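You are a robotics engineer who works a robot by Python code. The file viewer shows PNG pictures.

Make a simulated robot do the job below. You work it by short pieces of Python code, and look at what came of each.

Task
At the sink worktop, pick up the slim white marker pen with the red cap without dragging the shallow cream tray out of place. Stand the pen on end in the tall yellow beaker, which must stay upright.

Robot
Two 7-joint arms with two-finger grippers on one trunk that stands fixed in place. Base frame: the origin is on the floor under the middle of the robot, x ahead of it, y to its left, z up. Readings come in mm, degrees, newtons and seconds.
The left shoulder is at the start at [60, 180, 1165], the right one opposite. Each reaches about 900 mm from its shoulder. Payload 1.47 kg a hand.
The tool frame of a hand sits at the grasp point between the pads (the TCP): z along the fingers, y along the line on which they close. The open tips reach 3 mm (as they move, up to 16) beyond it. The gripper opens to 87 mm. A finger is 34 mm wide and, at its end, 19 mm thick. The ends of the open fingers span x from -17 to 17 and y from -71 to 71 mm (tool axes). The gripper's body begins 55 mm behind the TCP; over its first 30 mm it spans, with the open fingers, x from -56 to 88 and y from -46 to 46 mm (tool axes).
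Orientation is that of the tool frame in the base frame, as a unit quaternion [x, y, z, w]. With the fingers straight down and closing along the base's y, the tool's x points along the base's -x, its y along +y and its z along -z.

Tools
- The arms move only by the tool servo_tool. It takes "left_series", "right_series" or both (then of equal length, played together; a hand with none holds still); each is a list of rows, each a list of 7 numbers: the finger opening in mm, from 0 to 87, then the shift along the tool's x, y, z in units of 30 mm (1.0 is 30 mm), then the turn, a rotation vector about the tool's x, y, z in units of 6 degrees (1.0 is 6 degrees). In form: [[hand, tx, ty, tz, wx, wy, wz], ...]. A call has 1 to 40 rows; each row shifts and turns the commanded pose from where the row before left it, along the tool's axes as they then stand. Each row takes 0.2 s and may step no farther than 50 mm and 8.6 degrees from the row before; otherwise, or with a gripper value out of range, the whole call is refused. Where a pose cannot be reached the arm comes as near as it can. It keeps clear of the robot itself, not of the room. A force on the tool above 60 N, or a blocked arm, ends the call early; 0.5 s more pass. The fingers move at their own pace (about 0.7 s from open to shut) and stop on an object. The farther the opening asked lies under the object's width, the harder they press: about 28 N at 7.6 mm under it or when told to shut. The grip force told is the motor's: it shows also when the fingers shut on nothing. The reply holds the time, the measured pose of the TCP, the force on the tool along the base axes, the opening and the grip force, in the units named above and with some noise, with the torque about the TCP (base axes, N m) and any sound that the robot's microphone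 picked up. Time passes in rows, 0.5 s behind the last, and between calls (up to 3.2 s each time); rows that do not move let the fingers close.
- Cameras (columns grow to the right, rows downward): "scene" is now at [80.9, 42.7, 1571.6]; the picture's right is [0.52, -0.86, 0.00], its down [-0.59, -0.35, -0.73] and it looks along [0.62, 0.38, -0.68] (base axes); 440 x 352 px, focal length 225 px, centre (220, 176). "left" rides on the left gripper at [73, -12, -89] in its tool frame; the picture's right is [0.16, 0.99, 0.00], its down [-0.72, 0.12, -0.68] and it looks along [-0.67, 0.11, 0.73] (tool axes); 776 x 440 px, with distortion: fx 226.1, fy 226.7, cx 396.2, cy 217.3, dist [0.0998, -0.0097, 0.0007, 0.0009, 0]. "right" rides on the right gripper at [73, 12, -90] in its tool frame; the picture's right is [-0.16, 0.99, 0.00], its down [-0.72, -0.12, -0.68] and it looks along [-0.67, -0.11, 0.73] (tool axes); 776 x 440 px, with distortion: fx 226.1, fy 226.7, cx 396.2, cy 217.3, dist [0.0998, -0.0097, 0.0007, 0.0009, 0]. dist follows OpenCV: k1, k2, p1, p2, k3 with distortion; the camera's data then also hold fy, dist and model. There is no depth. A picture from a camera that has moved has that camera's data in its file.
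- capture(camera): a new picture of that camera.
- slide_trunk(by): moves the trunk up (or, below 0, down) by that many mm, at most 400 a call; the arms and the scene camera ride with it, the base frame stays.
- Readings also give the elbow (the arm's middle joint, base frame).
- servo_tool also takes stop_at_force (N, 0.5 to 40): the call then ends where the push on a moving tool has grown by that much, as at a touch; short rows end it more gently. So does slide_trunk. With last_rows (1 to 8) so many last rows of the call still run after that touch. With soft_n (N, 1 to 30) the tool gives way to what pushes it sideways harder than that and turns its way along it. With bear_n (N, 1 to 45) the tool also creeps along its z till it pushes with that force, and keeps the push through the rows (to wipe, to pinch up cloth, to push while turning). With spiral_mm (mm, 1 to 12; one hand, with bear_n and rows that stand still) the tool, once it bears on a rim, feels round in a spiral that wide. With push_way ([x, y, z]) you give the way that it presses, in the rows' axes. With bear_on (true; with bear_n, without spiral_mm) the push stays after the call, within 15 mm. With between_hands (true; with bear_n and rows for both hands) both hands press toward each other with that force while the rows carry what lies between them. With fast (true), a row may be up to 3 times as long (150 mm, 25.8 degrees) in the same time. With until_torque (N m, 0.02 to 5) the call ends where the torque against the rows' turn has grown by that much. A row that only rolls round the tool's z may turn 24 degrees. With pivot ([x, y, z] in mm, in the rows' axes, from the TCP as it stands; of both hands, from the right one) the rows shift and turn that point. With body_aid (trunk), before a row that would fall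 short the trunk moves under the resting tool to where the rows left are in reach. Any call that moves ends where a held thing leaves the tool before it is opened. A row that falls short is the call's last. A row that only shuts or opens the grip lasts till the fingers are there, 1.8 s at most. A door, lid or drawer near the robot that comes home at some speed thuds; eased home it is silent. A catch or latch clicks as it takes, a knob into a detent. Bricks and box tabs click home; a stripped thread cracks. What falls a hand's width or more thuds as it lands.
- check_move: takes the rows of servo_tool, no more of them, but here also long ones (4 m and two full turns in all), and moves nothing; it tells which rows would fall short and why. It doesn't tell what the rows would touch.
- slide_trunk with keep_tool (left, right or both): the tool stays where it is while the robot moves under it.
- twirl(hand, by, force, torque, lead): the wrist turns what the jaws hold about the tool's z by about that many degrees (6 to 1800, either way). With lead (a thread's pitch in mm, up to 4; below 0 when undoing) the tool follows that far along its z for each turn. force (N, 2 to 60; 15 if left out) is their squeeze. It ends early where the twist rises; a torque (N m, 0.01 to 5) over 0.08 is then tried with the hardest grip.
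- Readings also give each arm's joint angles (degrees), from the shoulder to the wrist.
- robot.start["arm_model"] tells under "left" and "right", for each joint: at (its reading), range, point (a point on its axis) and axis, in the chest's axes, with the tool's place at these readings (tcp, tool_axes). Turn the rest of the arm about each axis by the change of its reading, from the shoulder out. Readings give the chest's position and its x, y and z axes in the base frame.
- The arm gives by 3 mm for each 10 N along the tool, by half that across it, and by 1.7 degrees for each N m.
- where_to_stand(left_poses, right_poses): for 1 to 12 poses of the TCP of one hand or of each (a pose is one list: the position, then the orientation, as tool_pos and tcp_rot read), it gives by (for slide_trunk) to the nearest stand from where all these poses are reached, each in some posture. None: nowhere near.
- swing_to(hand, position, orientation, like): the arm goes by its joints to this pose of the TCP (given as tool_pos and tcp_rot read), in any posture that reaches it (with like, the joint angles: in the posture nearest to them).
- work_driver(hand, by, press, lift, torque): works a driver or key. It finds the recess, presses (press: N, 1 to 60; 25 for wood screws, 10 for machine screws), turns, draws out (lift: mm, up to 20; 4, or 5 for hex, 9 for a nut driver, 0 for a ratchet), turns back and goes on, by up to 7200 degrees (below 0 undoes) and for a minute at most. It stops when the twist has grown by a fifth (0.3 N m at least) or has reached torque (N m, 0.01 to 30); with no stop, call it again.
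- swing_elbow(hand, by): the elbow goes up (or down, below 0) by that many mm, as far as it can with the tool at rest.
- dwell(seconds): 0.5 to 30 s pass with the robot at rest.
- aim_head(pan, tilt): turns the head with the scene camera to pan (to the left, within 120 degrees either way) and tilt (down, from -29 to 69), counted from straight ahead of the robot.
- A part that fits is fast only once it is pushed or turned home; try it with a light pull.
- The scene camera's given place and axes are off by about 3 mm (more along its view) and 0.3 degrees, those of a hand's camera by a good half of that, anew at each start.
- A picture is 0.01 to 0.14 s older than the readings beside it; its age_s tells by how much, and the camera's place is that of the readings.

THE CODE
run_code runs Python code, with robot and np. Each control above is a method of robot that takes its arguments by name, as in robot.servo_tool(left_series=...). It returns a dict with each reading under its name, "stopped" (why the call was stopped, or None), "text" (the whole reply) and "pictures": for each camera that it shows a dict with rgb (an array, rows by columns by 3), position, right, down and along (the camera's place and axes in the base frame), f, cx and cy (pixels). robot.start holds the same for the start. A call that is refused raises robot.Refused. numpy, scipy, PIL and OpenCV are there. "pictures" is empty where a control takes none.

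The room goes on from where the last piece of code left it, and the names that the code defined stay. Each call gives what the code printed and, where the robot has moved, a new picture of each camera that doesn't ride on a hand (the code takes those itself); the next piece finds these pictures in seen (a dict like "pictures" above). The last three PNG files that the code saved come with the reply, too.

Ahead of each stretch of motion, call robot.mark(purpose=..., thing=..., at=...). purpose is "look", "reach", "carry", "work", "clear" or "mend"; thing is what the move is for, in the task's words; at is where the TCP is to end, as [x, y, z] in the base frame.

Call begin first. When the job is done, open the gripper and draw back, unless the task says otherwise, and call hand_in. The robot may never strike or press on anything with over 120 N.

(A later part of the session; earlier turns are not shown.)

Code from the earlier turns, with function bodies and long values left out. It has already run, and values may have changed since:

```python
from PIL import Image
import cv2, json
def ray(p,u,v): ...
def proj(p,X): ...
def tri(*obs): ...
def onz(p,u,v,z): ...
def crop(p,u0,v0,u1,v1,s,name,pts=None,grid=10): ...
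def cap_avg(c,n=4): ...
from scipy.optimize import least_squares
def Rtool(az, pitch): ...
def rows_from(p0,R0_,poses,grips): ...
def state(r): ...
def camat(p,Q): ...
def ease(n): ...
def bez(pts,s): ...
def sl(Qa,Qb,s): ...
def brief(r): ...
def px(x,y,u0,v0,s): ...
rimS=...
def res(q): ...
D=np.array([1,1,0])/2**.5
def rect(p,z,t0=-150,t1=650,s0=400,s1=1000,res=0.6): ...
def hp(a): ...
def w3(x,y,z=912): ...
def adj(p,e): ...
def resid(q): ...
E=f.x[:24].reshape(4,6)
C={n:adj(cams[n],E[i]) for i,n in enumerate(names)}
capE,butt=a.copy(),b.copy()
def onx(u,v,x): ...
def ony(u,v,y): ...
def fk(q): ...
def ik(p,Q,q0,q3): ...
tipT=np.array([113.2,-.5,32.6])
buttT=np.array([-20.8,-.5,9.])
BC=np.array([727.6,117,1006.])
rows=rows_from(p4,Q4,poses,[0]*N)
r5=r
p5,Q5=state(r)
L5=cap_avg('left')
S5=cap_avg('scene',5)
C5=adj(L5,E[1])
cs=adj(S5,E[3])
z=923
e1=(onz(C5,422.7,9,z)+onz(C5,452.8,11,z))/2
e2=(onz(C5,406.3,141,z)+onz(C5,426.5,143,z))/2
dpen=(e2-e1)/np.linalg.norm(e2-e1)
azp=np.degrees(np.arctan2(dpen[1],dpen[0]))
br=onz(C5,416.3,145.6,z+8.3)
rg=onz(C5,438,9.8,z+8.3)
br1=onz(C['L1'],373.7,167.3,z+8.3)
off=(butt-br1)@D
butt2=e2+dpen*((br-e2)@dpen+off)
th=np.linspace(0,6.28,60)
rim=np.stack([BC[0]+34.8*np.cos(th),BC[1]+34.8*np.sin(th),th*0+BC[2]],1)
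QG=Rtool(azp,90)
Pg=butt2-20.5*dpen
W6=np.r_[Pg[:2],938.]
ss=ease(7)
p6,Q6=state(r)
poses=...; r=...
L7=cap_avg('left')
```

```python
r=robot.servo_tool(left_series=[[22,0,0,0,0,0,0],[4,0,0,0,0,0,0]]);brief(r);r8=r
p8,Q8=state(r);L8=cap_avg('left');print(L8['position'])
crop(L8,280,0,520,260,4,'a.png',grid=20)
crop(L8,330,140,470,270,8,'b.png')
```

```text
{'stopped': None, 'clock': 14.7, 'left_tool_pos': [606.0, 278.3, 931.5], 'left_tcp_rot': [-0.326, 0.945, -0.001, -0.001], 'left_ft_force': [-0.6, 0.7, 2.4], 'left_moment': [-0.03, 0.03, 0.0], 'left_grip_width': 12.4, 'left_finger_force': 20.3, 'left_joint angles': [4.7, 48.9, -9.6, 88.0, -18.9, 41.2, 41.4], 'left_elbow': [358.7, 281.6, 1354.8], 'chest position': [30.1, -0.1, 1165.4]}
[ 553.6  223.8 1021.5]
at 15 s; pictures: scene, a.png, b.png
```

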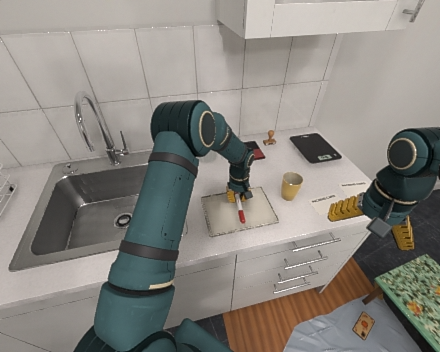

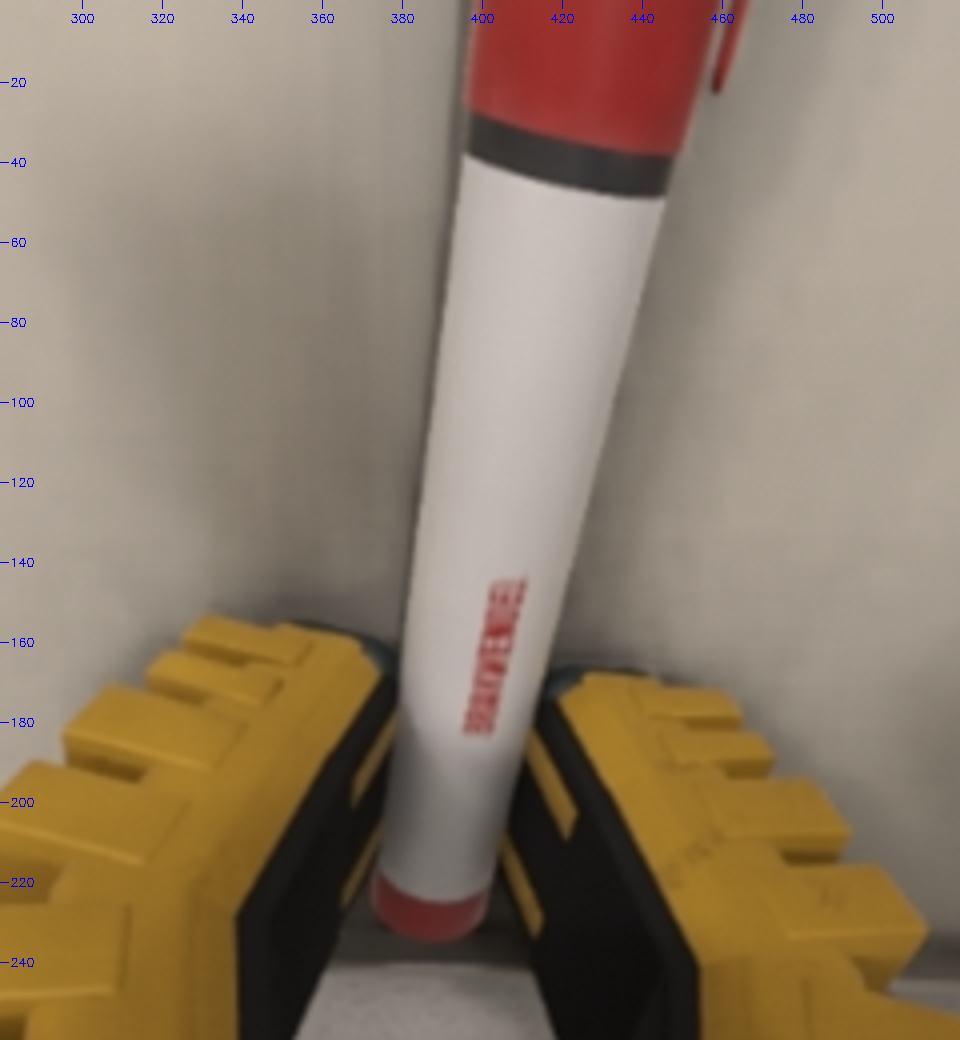

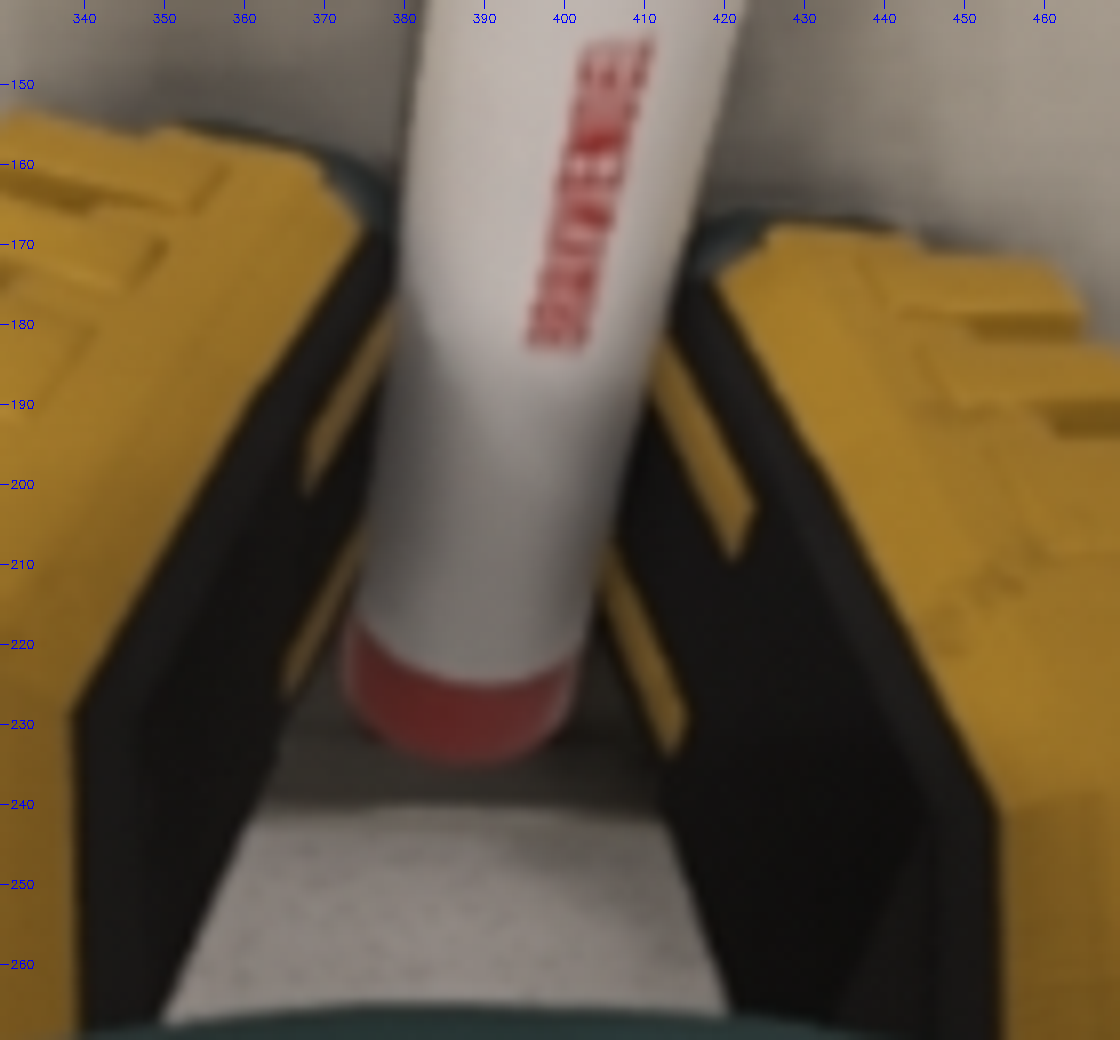

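```python
robot.mark(purpose='carry',thing='slim white marker pen with the red cap, into the tall yellow beaker',at=[727,118,1030])
poses=[(p8+[0,0,d],Q8) for d in(4,11,20,28)]
r=robot.servo_tool(left_series=rows_from(p8,Q8,poses,[4]*4));brief(r);r9=r
L9=cap_avg('left');p9,Q9=state(r)
crop(L9,280,0,520,260,4,'a.png',grid=20)
crop(L9,330,140,470,270,8,'b.png')
```

```text
{'stopped': None, 'clock': 16.3, 'left_tool_pos': [607.7, 280.2, 957.7], 'left_tcp_rot': [-0.326, 0.945, -0.001, 0.0], 'left_ft_force': [-1.0, 0.0, 0.3], 'left_moment': [0.0, -0.03, 0.02], 'left_grip_width': 10.5, 'left_finger_force': 20.5, 'left_joint angles': [3.8, 46.3, -9.5, 88.0, -18.5, 44.0, 41.1], 'left_elbow': [348.3, 280.7, 1366.4], 'chest position': [30.2, -0.0, 1165.3]}
at 16 s; pictures: scene, a.png, b.png
```

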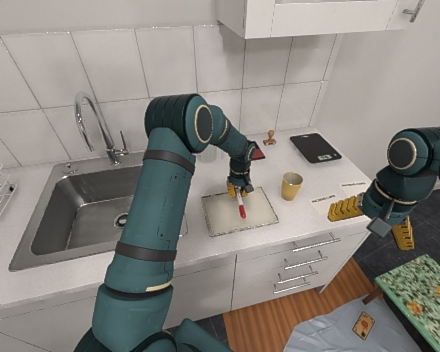

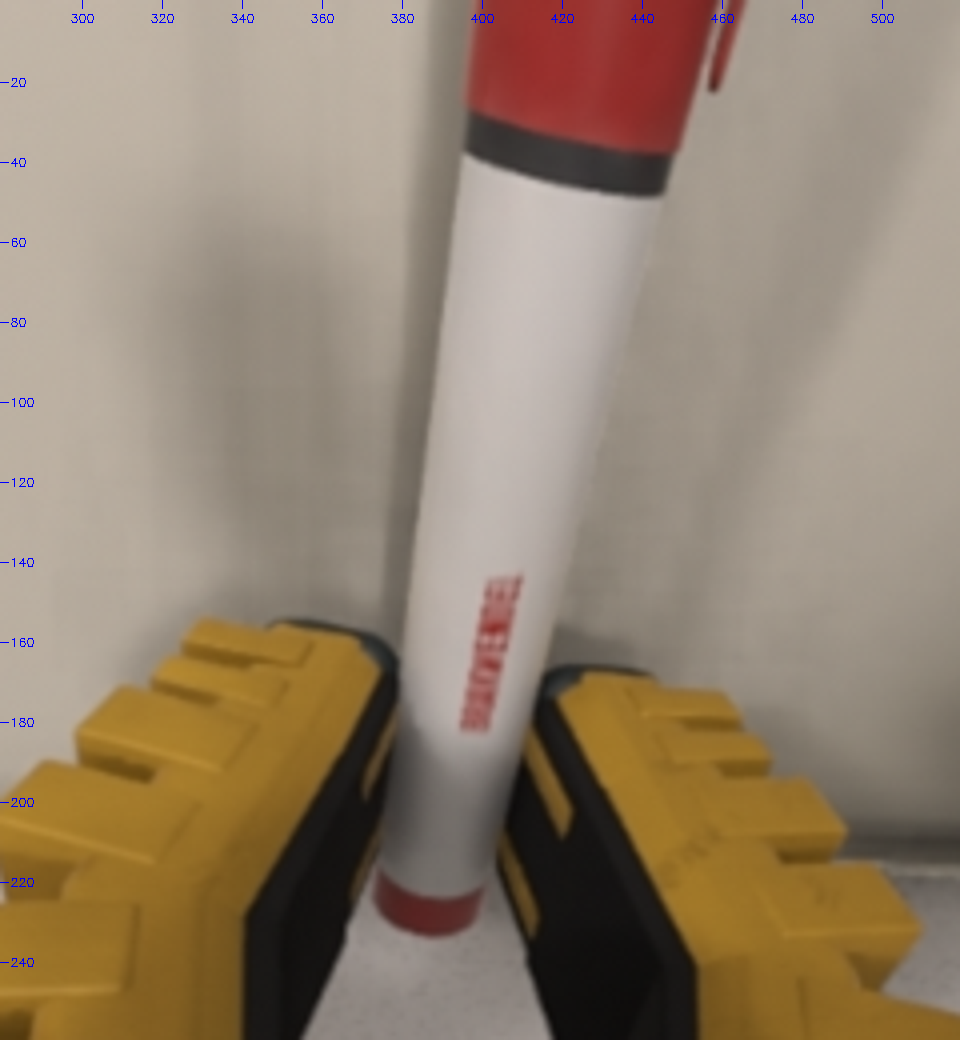

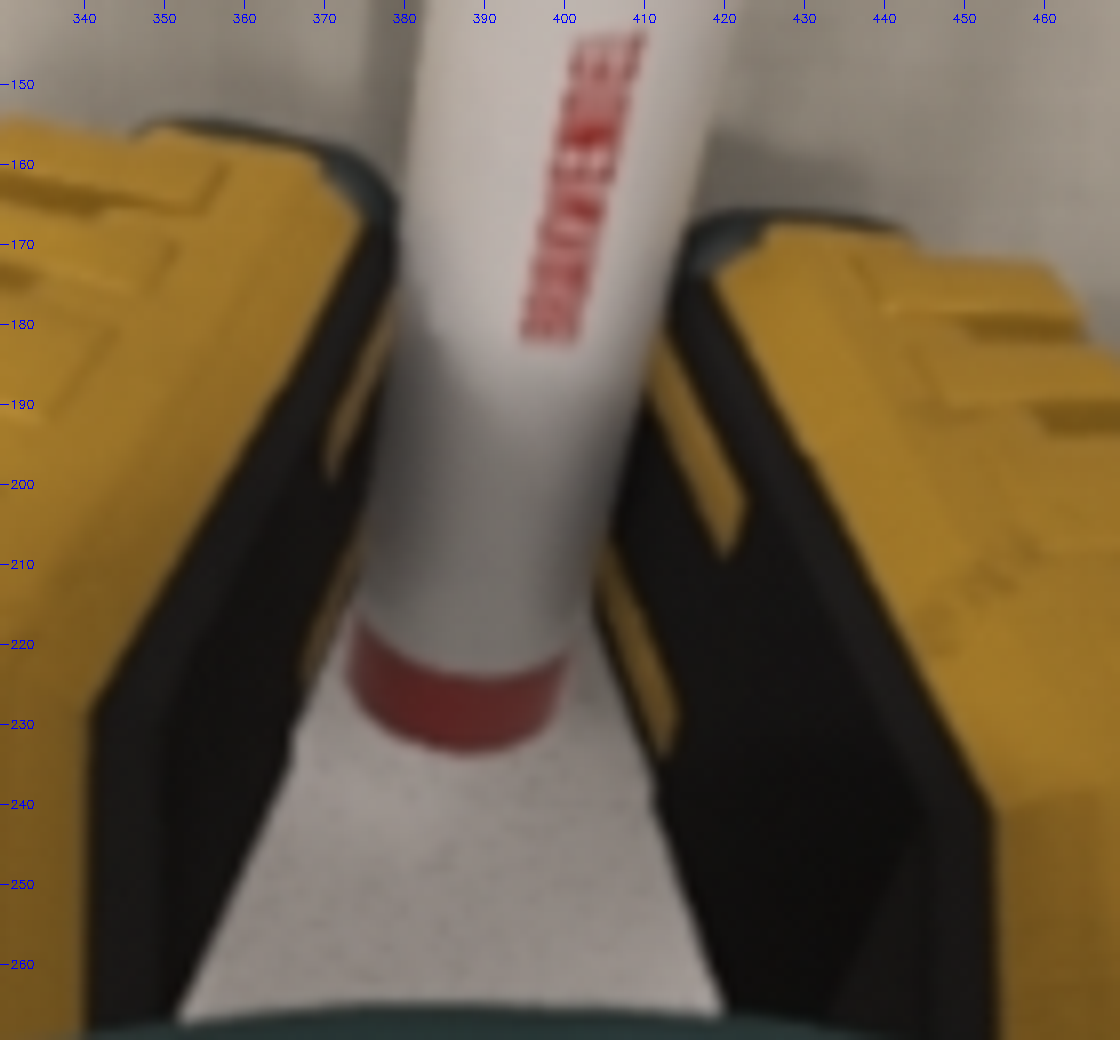

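```python
L10=cap_avg('left');S10=cap_avg('scene',5)
crop(L10,330,140,470,270,8,'b.png')
crop(S10,190,160,320,245,10,'a.png',pts=[(209.7,236),(200.8,196.3),(260,186),(278,221)])
def shift(A,B_,box):
    u0,v0,u1,v1=box;a=cv2.cvtColor(A['rgb'],7).astype('f4')[v0:v1,u0:u1];b=cv2.cvtColor(B_['rgb'],7).astype('f4')[v0-6:v1+6,u0-6:u1+6]
    c=cv2.matchTemplate(b,a,cv2.TM_CCOEFF_NORMED);_,mx,_,(i,j)=cv2.minMaxLoc(c)
    if not(0<i<12 and 0<j<12): return None
    return np.round([i-6+.5*(c[j,i-1]-c[j,i+1])/(c[j,i-1]-2*c[j,i]+c[j,i+1]),j-6+.5*(c[j-1,i]-c[j+1,i])/(c[j-1,i]-2*c[j,i]+c[j+1,i]),mx],2)
LB=(390,138,412,188)
print(shift(L8,L9,LB),shift(L9,L10,LB))
tipT=np.array([115.,-.5,8.5]);buttT=np.array([-21.,-.5,8.5])
q9=np.array(r9['left_joint angles'])
AZ=-25;QF=Rtool(AZ,5);dF=np.array([np.cos(np.radians(AZ)),np.sin(np.radians(AZ)),0])
tipXY=BC-4*dF
W5=np.r_[tipXY[:2],1024]-QF.apply(tipT);q5=ik(W5,QF,[0,30,-5,100,-12,-30,0],-7)
N=18;poses=[]
for s in ease(N):
    p=bez([p9,p9+[5,-5,120],W5+[-35,50,25],W5],s);qq=q9+(q5-q9)*s
    def f(x):
        z=qq.copy();z[[0,1,3]]=x;return fk(z)[0]-p
    qq[[0,1,3]]=least_squares(f,qq[[0,1,3]]).x
    _,Q,pts=fk(qq);poses.append((p,Q));tip=p+Q.apply(tipT)
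    print(qq.round(),p.round(),'tip',tip.round(),round(np.linalg.norm(tip[:2]-BC[:2])),'cam',(p+Q.apply([95,-12,-85])).round())
rows=rows_from(p9,Q9,poses,[4]*N);print(np.linalg.norm(np.array(rows)[:,4:],axis=1).max()*6)
WF=np.r_[tipXY[:2],914]-QF.apply(tipT);print(WF,'cam low',WF+QF.apply([95,-12,-85]),WF+QF.apply([88,0,-55]))
print(robot.check_move(left_series=rows_from(p9,Q9,poses+[(WF,QF),(WF-70*dF+[0,0,40],QF)],[4]*(N+2)))['text'])
```

```text
[-0.97 -0.83  0.99] [0. 0. 1.]
[  4.  45.  -9.  90. -19.  42.  40.] [608. 280. 967.] tip [517. 210. 955.] 230 cam [ 536.  213. 1049.]
[  3.  42.  -9.  92. -19.  38.  39.] [609. 278. 979.] tip [517. 211. 962.] 231 cam [ 531.  214. 1057.]
[  3.  39.  -9.  95. -20.  34.  37.] [612. 275. 995.] tip [518. 213. 971.] 230 cam [ 525.  215. 1067.]
[  2.  36.  -9.  98. -21.  29.  35.] [ 615.  271. 1012.] tip [521. 213. 980.] 228 cam [ 519.  215. 1076.]
[  1.  34.  -9. 101. -22.  24.  33.] [ 620.  264. 1031.] tip [527. 212. 989.] 222 cam [ 515.  214. 1085.]
[  1.  31.  -9. 104. -23.  18.  31.] [ 627.  255. 1050.] tip [535. 209. 998.] 213 cam [ 514.  212. 1092.]
[ -0.  29.  -9. 106. -24.  11.  28.] [ 635.  244. 1069.] tip [ 547.  205. 1006.] 201 cam [ 515.  208. 1097.]
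[ -1.  28.  -8. 108. -25.   5.  26.] [ 645.  231. 1087.] tip [ 562.  199. 1013.] 184 cam [ 520.  203. 1099.]
[ -2.  28.  -8. 109. -27.  -2.  23.] [ 655.  216. 1103.] tip [ 580.  191. 1019.] 165 cam [ 529.  198. 1100.]
[ -3.  28.  -8. 109. -28.  -9.  21.] [ 666.  201. 1116.] tip [ 600.  182. 1024.] 143 cam [ 540.  191. 1099.]
[ -3.  29.  -8. 109. -29. -15.  18.] [ 677.  186. 1127.] tip [ 620.  172. 1028.] 121 cam [ 553.  184. 1096.]
[ -3.  30.  -8. 109. -30. -22.  15.] [ 688.  171. 1135.] tip [ 641.  162. 1030.] 98 cam [ 568.  177. 1091.]
[ -3.  32.  -8. 108. -31. -28.  13.] [ 698.  158. 1140.] tip [ 661.  152. 1031.] 76 cam [ 583.  170. 1085.]
[ -3.  34.  -7. 107. -32. -33.  11.] [ 706.  146. 1143.] tip [ 679.  143. 1031.] 55 cam [ 597.  164. 1078.]
[ -3.  36.  -7. 106. -33. -38.   9.] [ 713.  136. 1144.] tip [ 694.  134. 1030.] 38 cam [ 610.  158. 1071.]
[ -3.  38.  -7. 105. -34. -42.   7.] [ 719.  128. 1143.] tip [ 707.  128. 1028.] 23 cam [ 621.  153. 1063.]
[ -3.  40.  -7. 104. -34. -46.   6.] [ 723.  122. 1141.] tip [ 717.  122. 1026.] 12 cam [ 630.  149. 1057.]
[ -3.  41.  -7. 104. -35. -48.   5.] [ 726.  118. 1139.] tip [ 724.  119. 1024.] 4 cam [ 636.  147. 1052.]
7.899601004707666
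[ 725.59561814  118.48634757 1029.30321409] cam low [636.27713976 146.89570303 942.07295591] [668.98725877 144.88325906 946.43164651]
every row is in reach
at 16 s; pictures: scene, b.png, a.png
```

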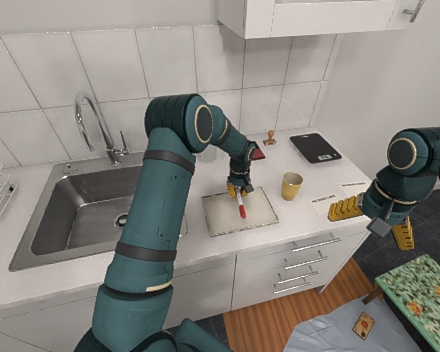

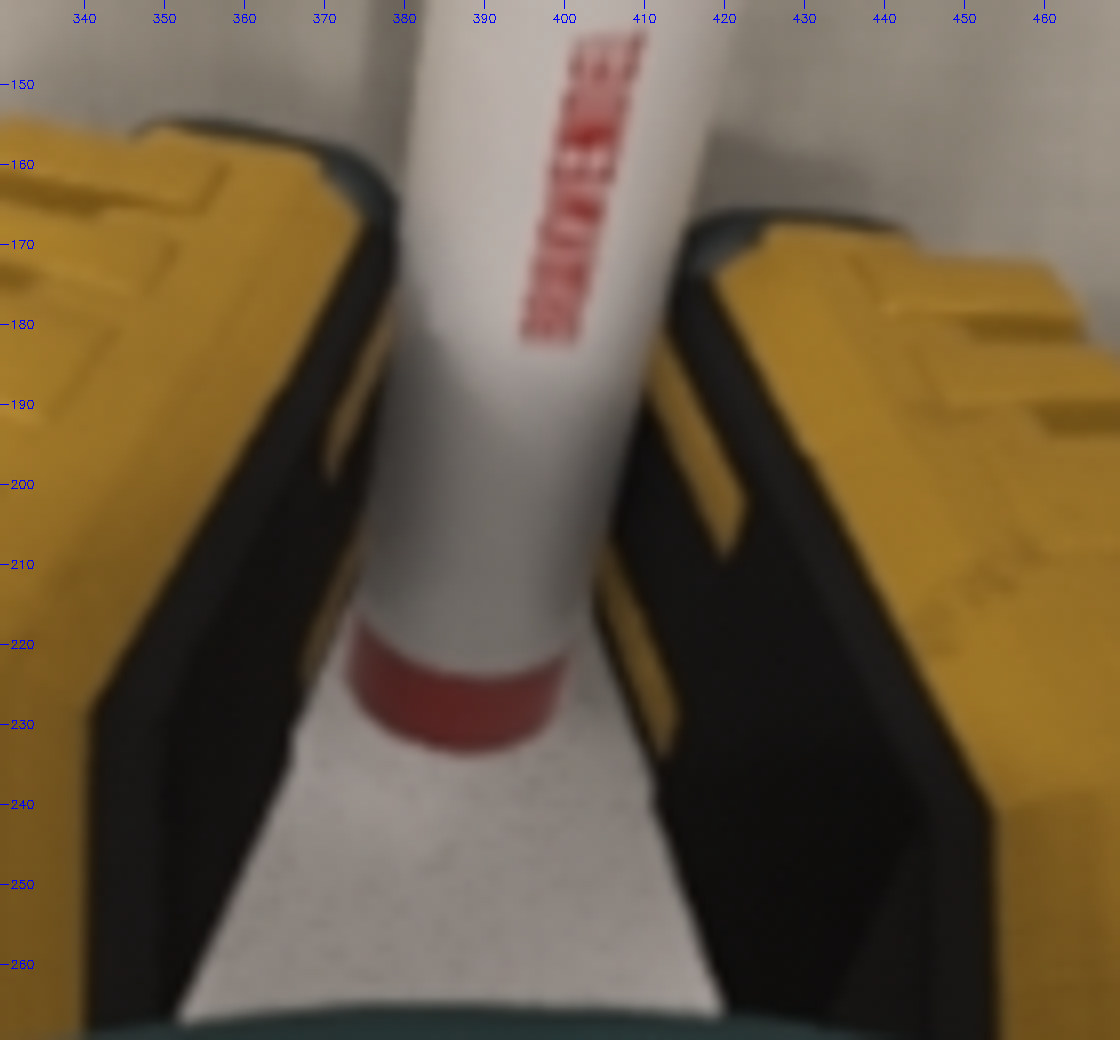

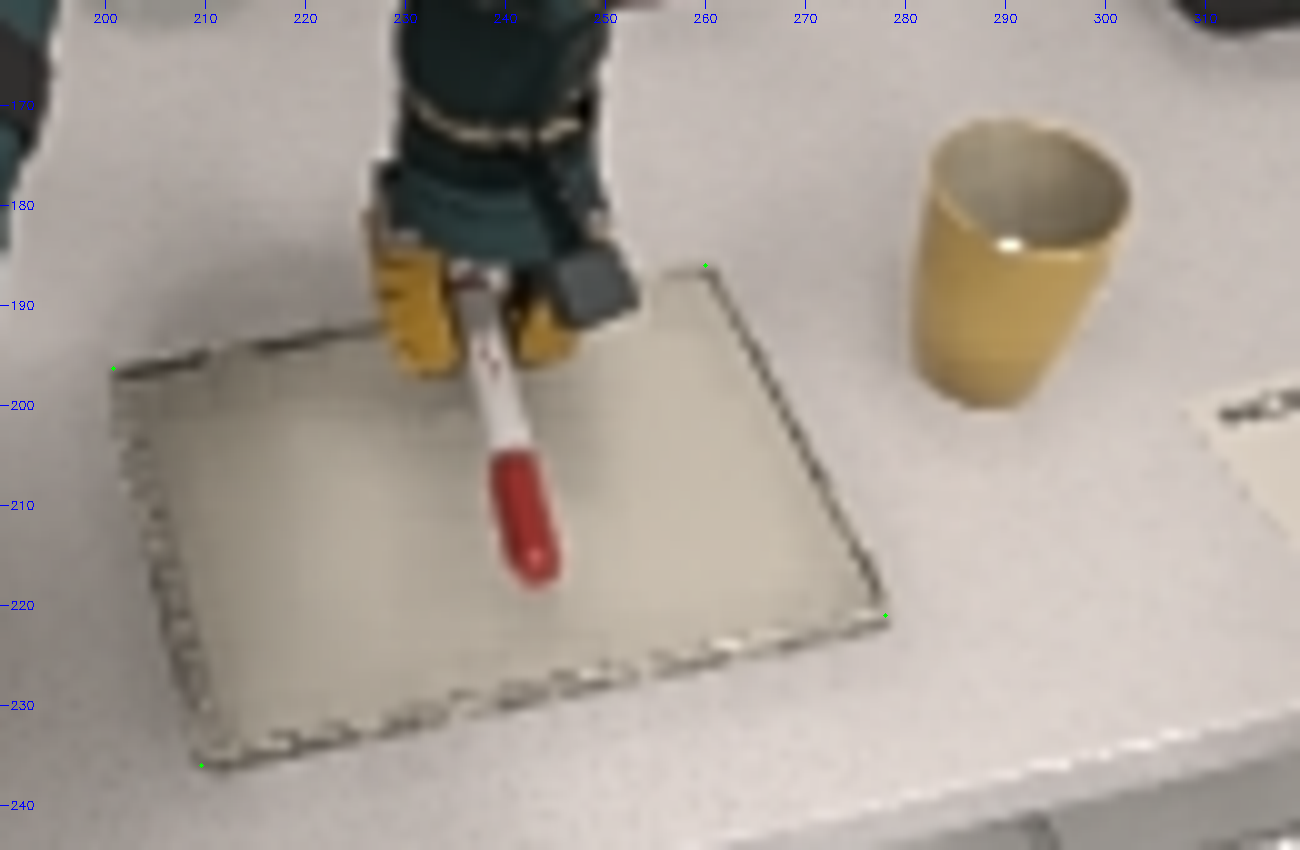

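```python
r=robot.dwell(seconds=1.0);print(r['left_grip_width'],r['left_finger_force'])
L11=cap_avg('left');sh=shift(L10,L11,LB);sh2=shift(L10,L11,(398,22,466,56));print(sh,sh2)
if r['left_grip_width']>9.8 and sh is not None and np.abs(sh[:2]).max()<0.25:
    robot.mark(purpose='carry',thing='slim white marker pen with the red cap, into the tall yellow beaker',at=WF.round().tolist())
    r=robot.servo_tool(left_series=rows);brief(r);r12=r
    L12=cap_avg('left');S12=cap_avg('scene',5);p12,Q12=state(r)
    print('tip',p12+Q12.apply(tipT),'butt',p12+Q12.apply(buttT),shift(L11,L12,LB))
    Image.fromarray(L12['rgb']).resize((1552,880),Image.LANCZOS).save('left.png')
    cs=adj(S12,E[3])
    crop(S12,240,110,330,215,10,'a.png',pts=proj(cs,[p12+Q12.apply(tipT),p12+Q12.apply(buttT),BC]))
else:
    crop(L11,330,140,470,270,8,'b.png')
```

```text
10.5 21.2
[0.27 0.2  0.99] [0.11 0.02 1.  ]
at 17 s; pictures: scene, b.png
```

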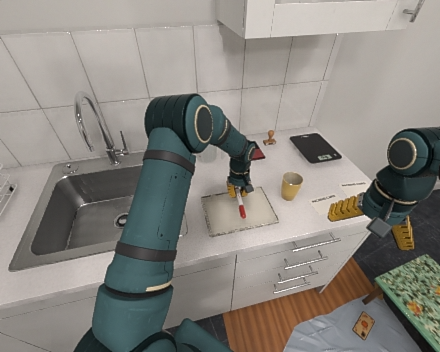

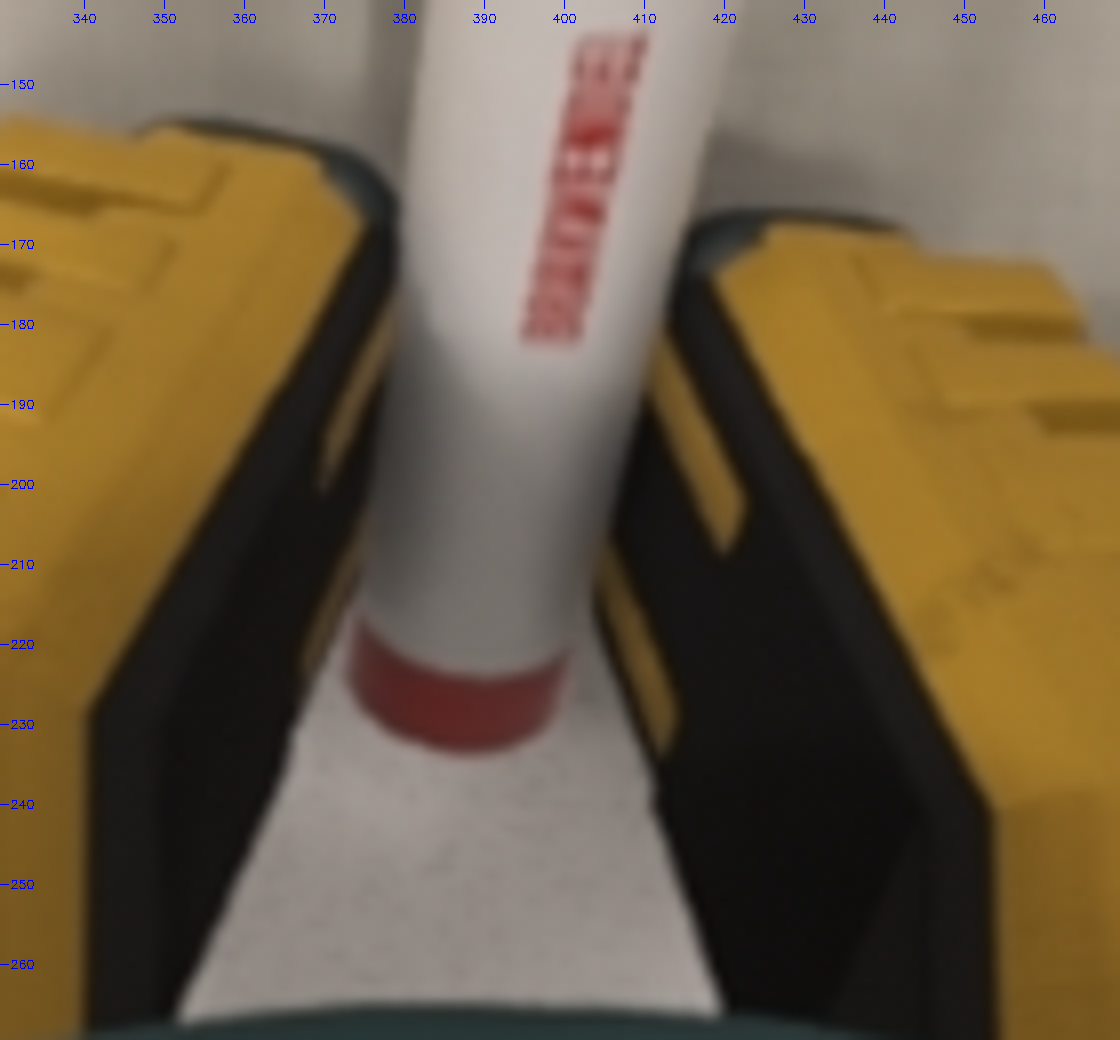

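```python
robot.mark(purpose='carry',thing='slim white marker pen with the red cap, into the tall yellow beaker',at=WF.round().tolist())
r=robot.servo_tool(left_series=rows);brief(r);r12=r
L12=cap_avg('left');S12=cap_avg('scene',5);p12,Q12=state(r)
print('tip',p12+Q12.apply(tipT),'butt',p12+Q12.apply(buttT),shift(L11,L12,LB),shift(L11,L12,(398,22,466,56)))
Image.fromarray(L12['rgb']).resize((1552,880),Image.LANCZOS).save('left.png')
cs=adj(S12,E[3])
crop(S12,240,110,330,215,10,'a.png',pts=proj(cs,[p12+Q12.apply(tipT),p12+Q12.apply(buttT),BC]))
R12=cap_avg('right',2);Image.fromarray(R12['rgb']).resize((1552,880),Image.LANCZOS).save('right.png')
```

```text
{'stopped': None, 'clock': 21.3, 'left_tool_pos': [726.0, 115.3, 1138.0], 'left_tcp_rot': [0.159, 0.722, -0.146, 0.658], 'left_ft_force': [0.0, -0.2, 0.5], 'left_moment': [-0.02, 0.0, -0.01], 'left_grip_width': 10.5, 'left_finger_force': 20.7, 'left_joint angles': [-9.3, 42.1, -15.2, 103.8, -33.9, -50.1, 9.8], 'left_elbow': [331.5, 231.7, 1409.3], 'chest position': [30.5, -0.2, 1165.5]}
tip [ 723.77184579  115.58325715 1022.70709001] butt [ 735.2344399   110.49299842 1158.12753973] [-0.08 -0.07  0.94] [-0.73 -0.02  0.94]
at 21 s; pictures: scene, left.png, a.png, right.png
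```

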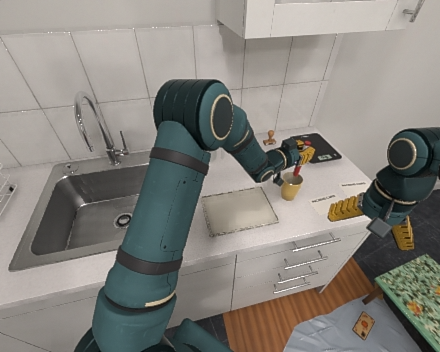

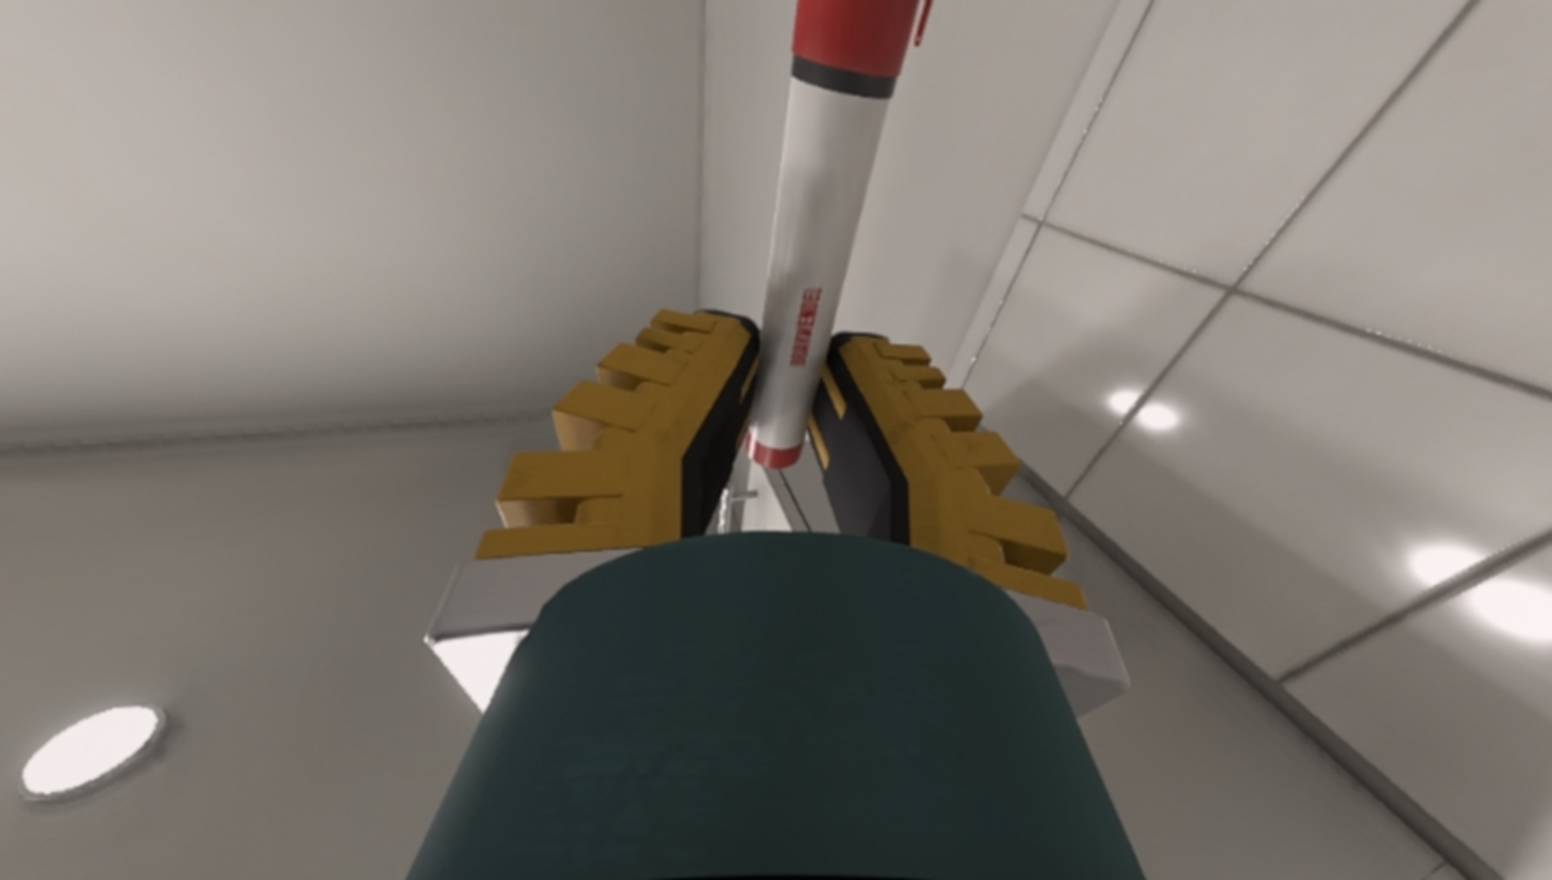

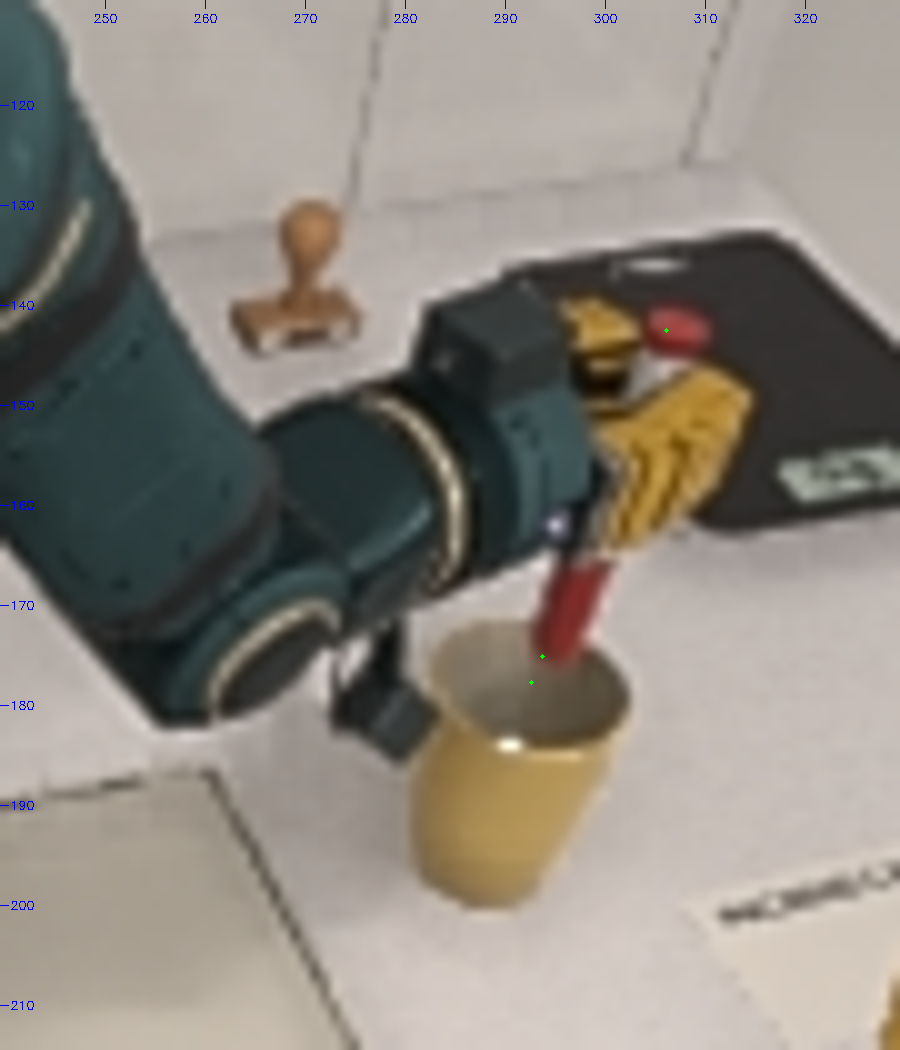

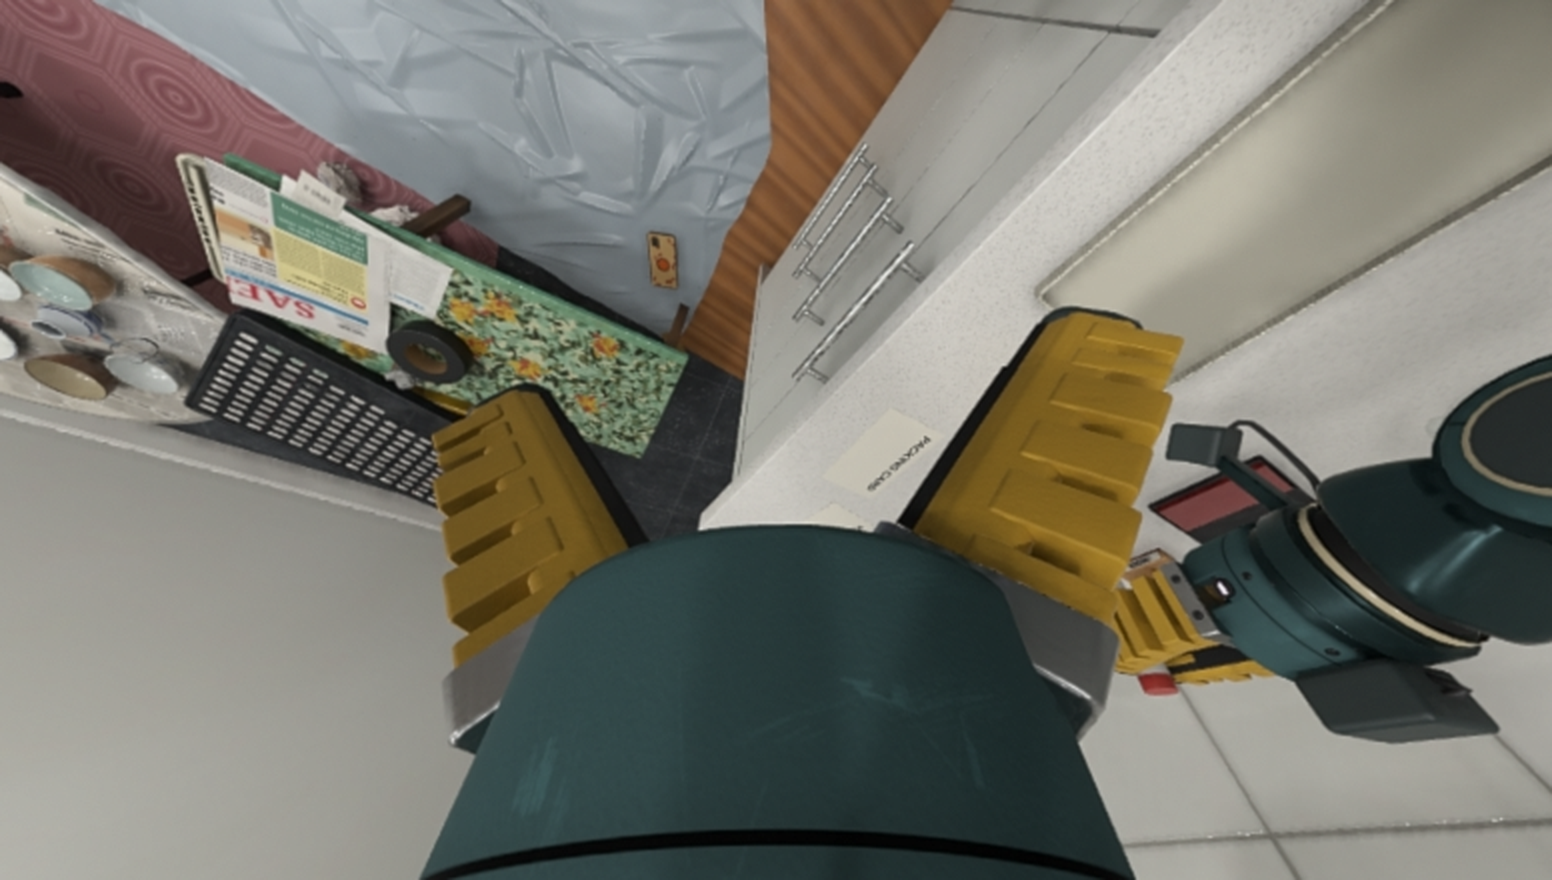

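```python
W13=np.array([p12[0]-0.5,p12[1]+5,1040.])
robot.mark(purpose='carry',thing='slim white marker pen with the red cap, into the tall yellow beaker',at=[726,120,1029])
poses=[(bez([p12,W13+[0,0,60],W13],s),Q12) for s in ease(8)]
r=robot.servo_tool(left_series=rows_from(p12,Q12,poses,[4]*8));brief(r)
p13,Q13=state(r)
if not r['stopped'] and np.linalg.norm(r['left_ft_force'])<2.5:
    poses=[(p13-[0,0,d],Q13) for d in np.cumsum([2.5,2,2]+[1.3]*8)]
    r=robot.servo_tool(left_series=rows_from(p13,Q13,poses,[4]*len(poses)),stop_at_force=1.5);brief(r)
r14=r;p14,Q14=state(r)
L14=cap_avg('left');S14=cap_avg('scene',5)
print('tip',p14+Q14.apply(tipT),shift(L12,L14,LB))
Image.fromarray(L14['rgb']).resize((1552,880),Image.LANCZOS).save('left.png')
crop(S14,230,130,330,225,10,'a.png')
R14=cap_avg('right',2);crop(R14,500,100,776,330,4,'right.png',grid=0)
```

```text
{'stopped': None, 'clock': 23.4, 'left_tool_pos': [723.7, 121.3, 1039.9], 'left_tcp_rot': [0.16, 0.72, -0.143, 0.66], 'left_ft_force': [-0.3, -0.4, 0.0], 'left_moment': [0.0, -0.02, 0.02], 'left_grip_width': 10.5, 'left_finger_force': 21.3, 'left_joint angles': [-5.2, 54.0, -15.7, 101.3, -32.4, -60.3, 6.1], 'left_elbow': [376.6, 225.3, 1346.3], 'chest position': [30.3, 0.1, 1165.6]}
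{'stopped': "stopped in row 9 (left hand): the force on the tool changed by as much as was asked; the commanded pose now lies on the row's line, as far along as the tool got", 'clock': 25.7, 'left_tool_pos': [724.6, 122.6, 1028.9], 'left_tcp_rot': [0.16, 0.72, -0.143, 0.66], 'left_ft_force': [-0.7, 0.5, -0.7], 'left_moment': [0.03, -0.01, 0.0], 'left_grip_width': 10.5, 'left_finger_force': 20.8, 'left_joint angles': [-4.4, 55.5, -15.6, 100.6, -32.6, -61.3, 5.8], 'left_elbow': [378.9, 224.8, 1334.0], 'chest position': [30.2, -0.0, 1165.6]}
tip [723.15029604 123.38906584 913.59702635] None
at 26 s; pictures: scene, left.png, a.png, right.png
```

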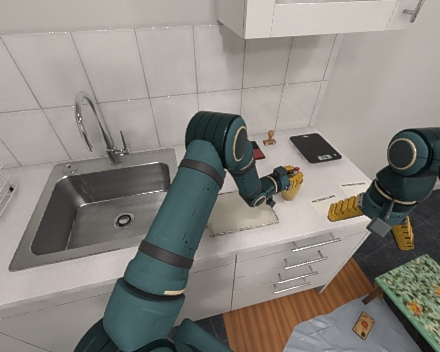

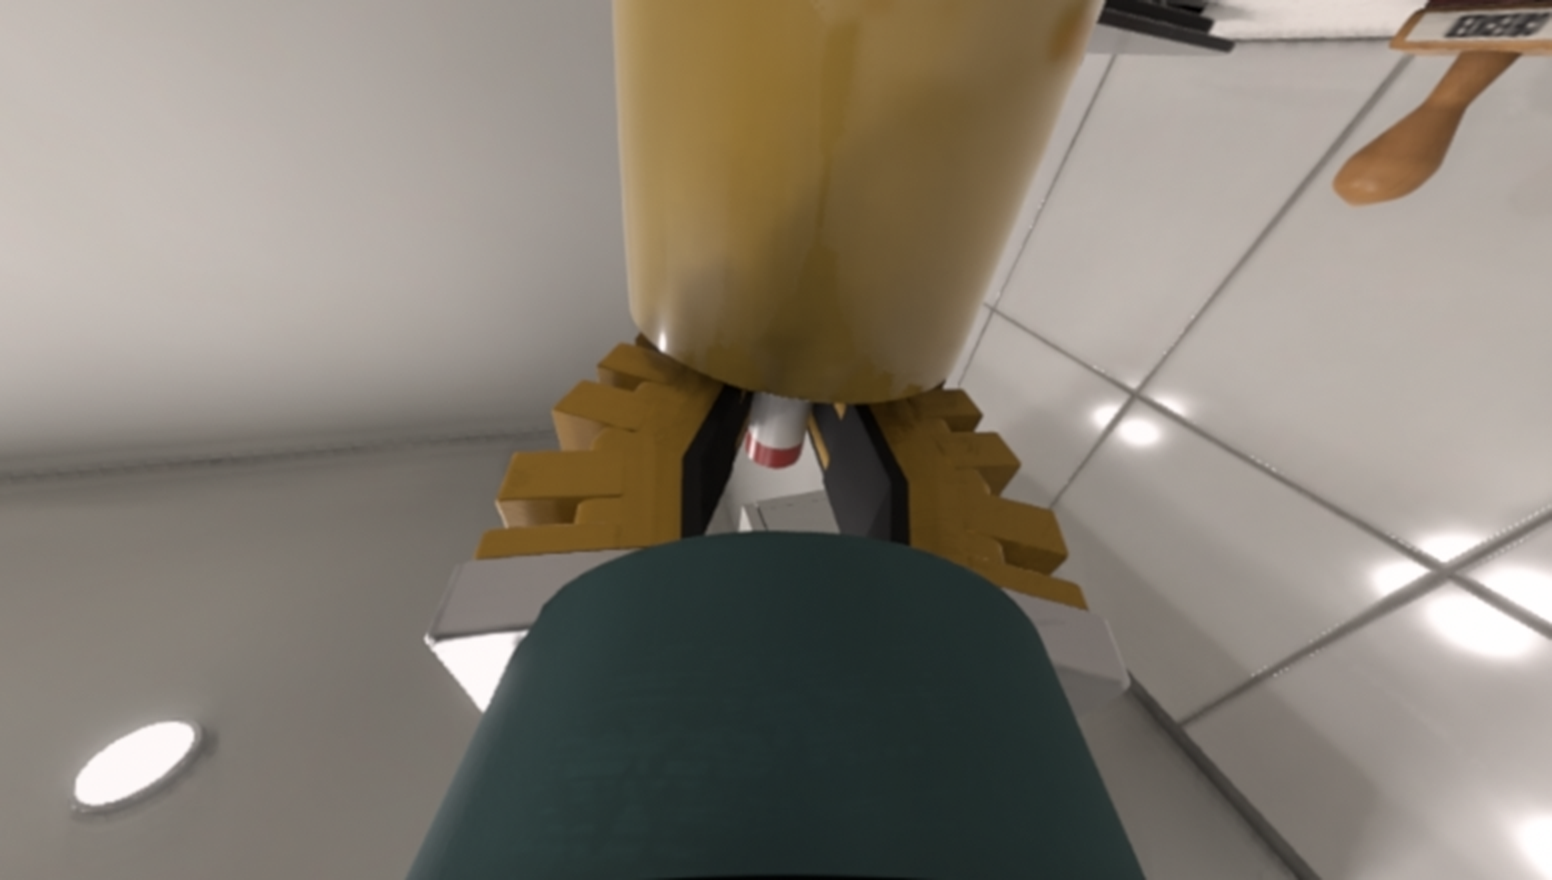

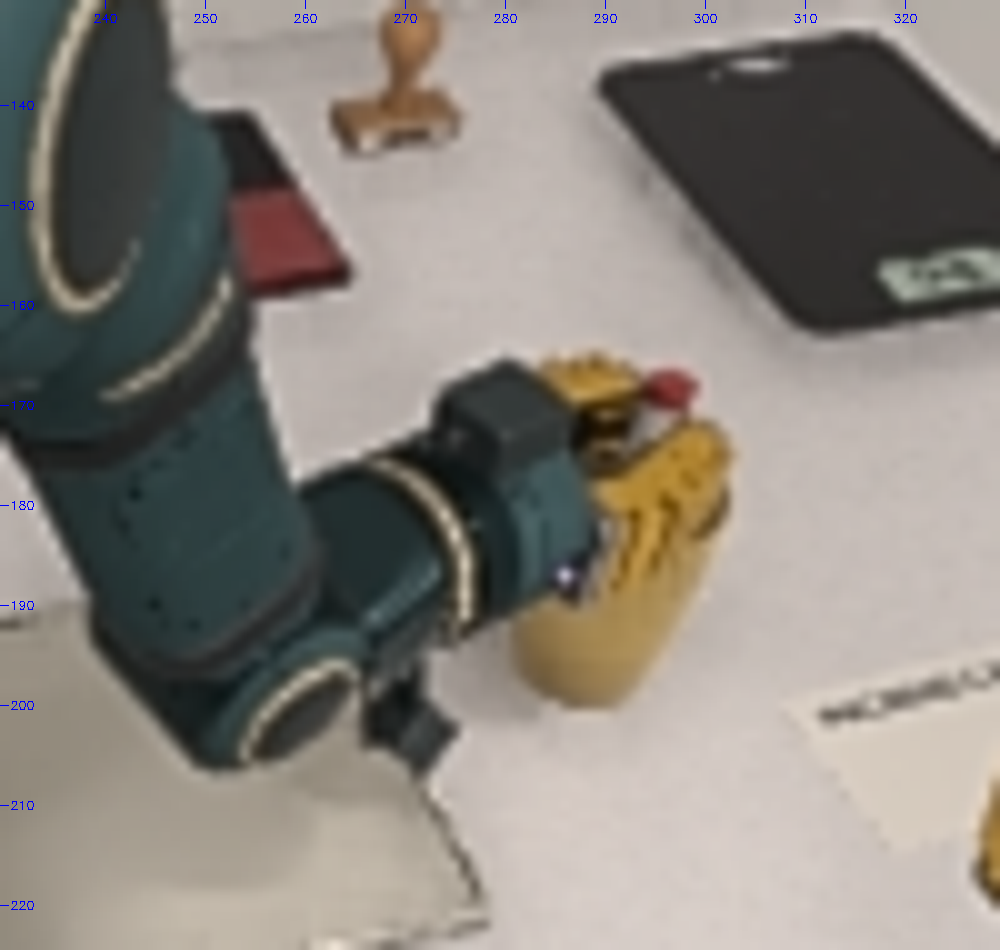

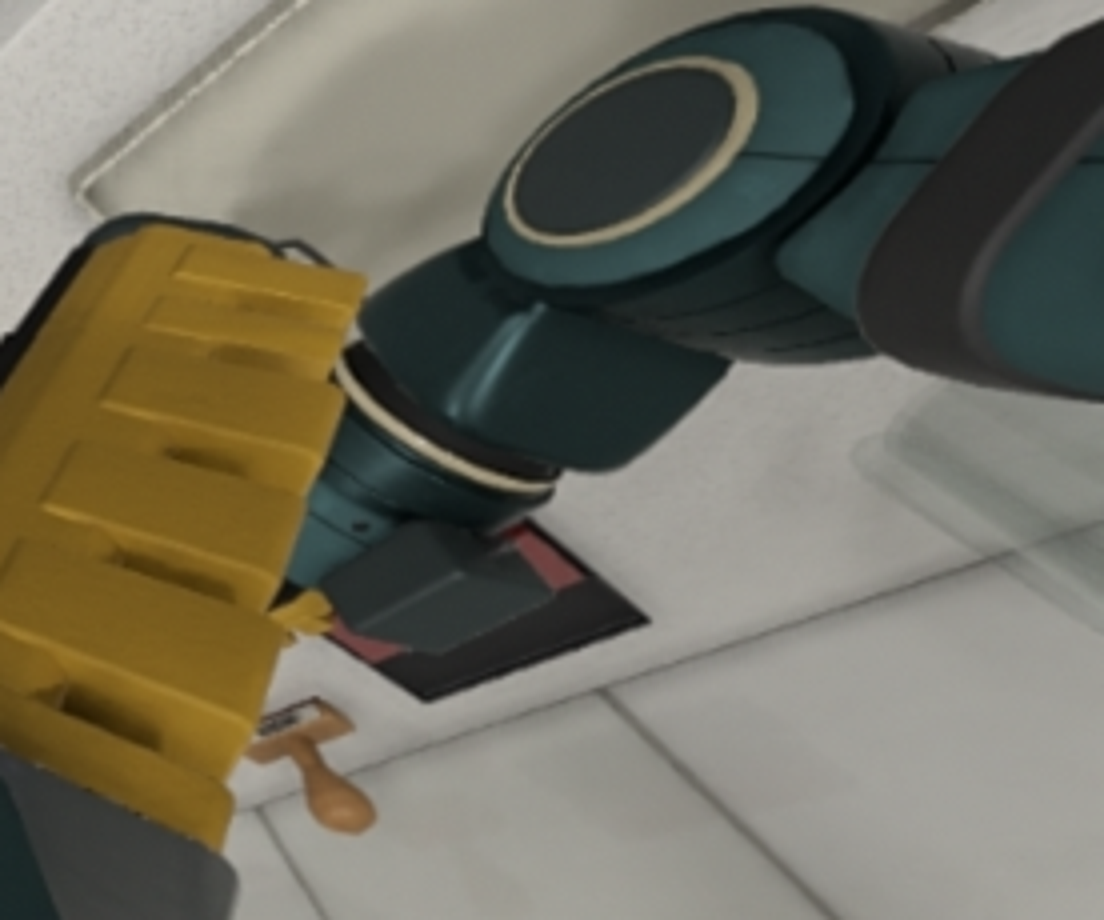

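```python
W15=p14-90*dF+[0,0,95]
robot.mark(purpose='clear',thing='slim white marker pen standing in the tall yellow beaker',at=W15.round().tolist())
poses=[(p14,Q14)]*2+[(bez([p14,p14-25*dF+[0,0,45],W15],s),Q14) for s in ease(8)]
r=robot.servo_tool(left_series=rows_from(p14,Q14,poses,[24,50]+[58]*8));brief(r);print([l for l in r['text'].split('\n') if 'sound' in l or 'hear' in l])
r15=r;p15,Q15=state(r)
L15=cap_avg('left');S15=cap_avg('scene',6)
Image.fromarray(L15['rgb']).resize((1552,880),Image.LANCZOS).save('left.png')
crop(S15,190,140,320,245,10,'a.png',pts=[(209.7,236),(200.8,196.3),(260,186),(278,221)]+rimS)
crop(S15,270,155,315,210,18,'b.png',grid=5)
```

```text
{'stopped': None, 'clock': 29.0, 'left_tool_pos': [643.7, 161.4, 1123.8], 'left_tcp_rot': [0.16, 0.72, -0.143, 0.659], 'left_ft_force': [0.4, -0.1, 0.0], 'left_moment': [0.0, 0.02, 0.02], 'left_grip_width': 59.8, 'left_finger_force': 3.8, 'left_joint angles': [-5.4, 34.7, -17.6, 120.1, -37.8, -60.4, 5.6], 'left_elbow': [299.9, 266.3, 1428.4], 'chest position': [30.4, -0.0, 1165.6]}
[]
at 30 s; pictures: scene, left.png, a.png, b.png
```

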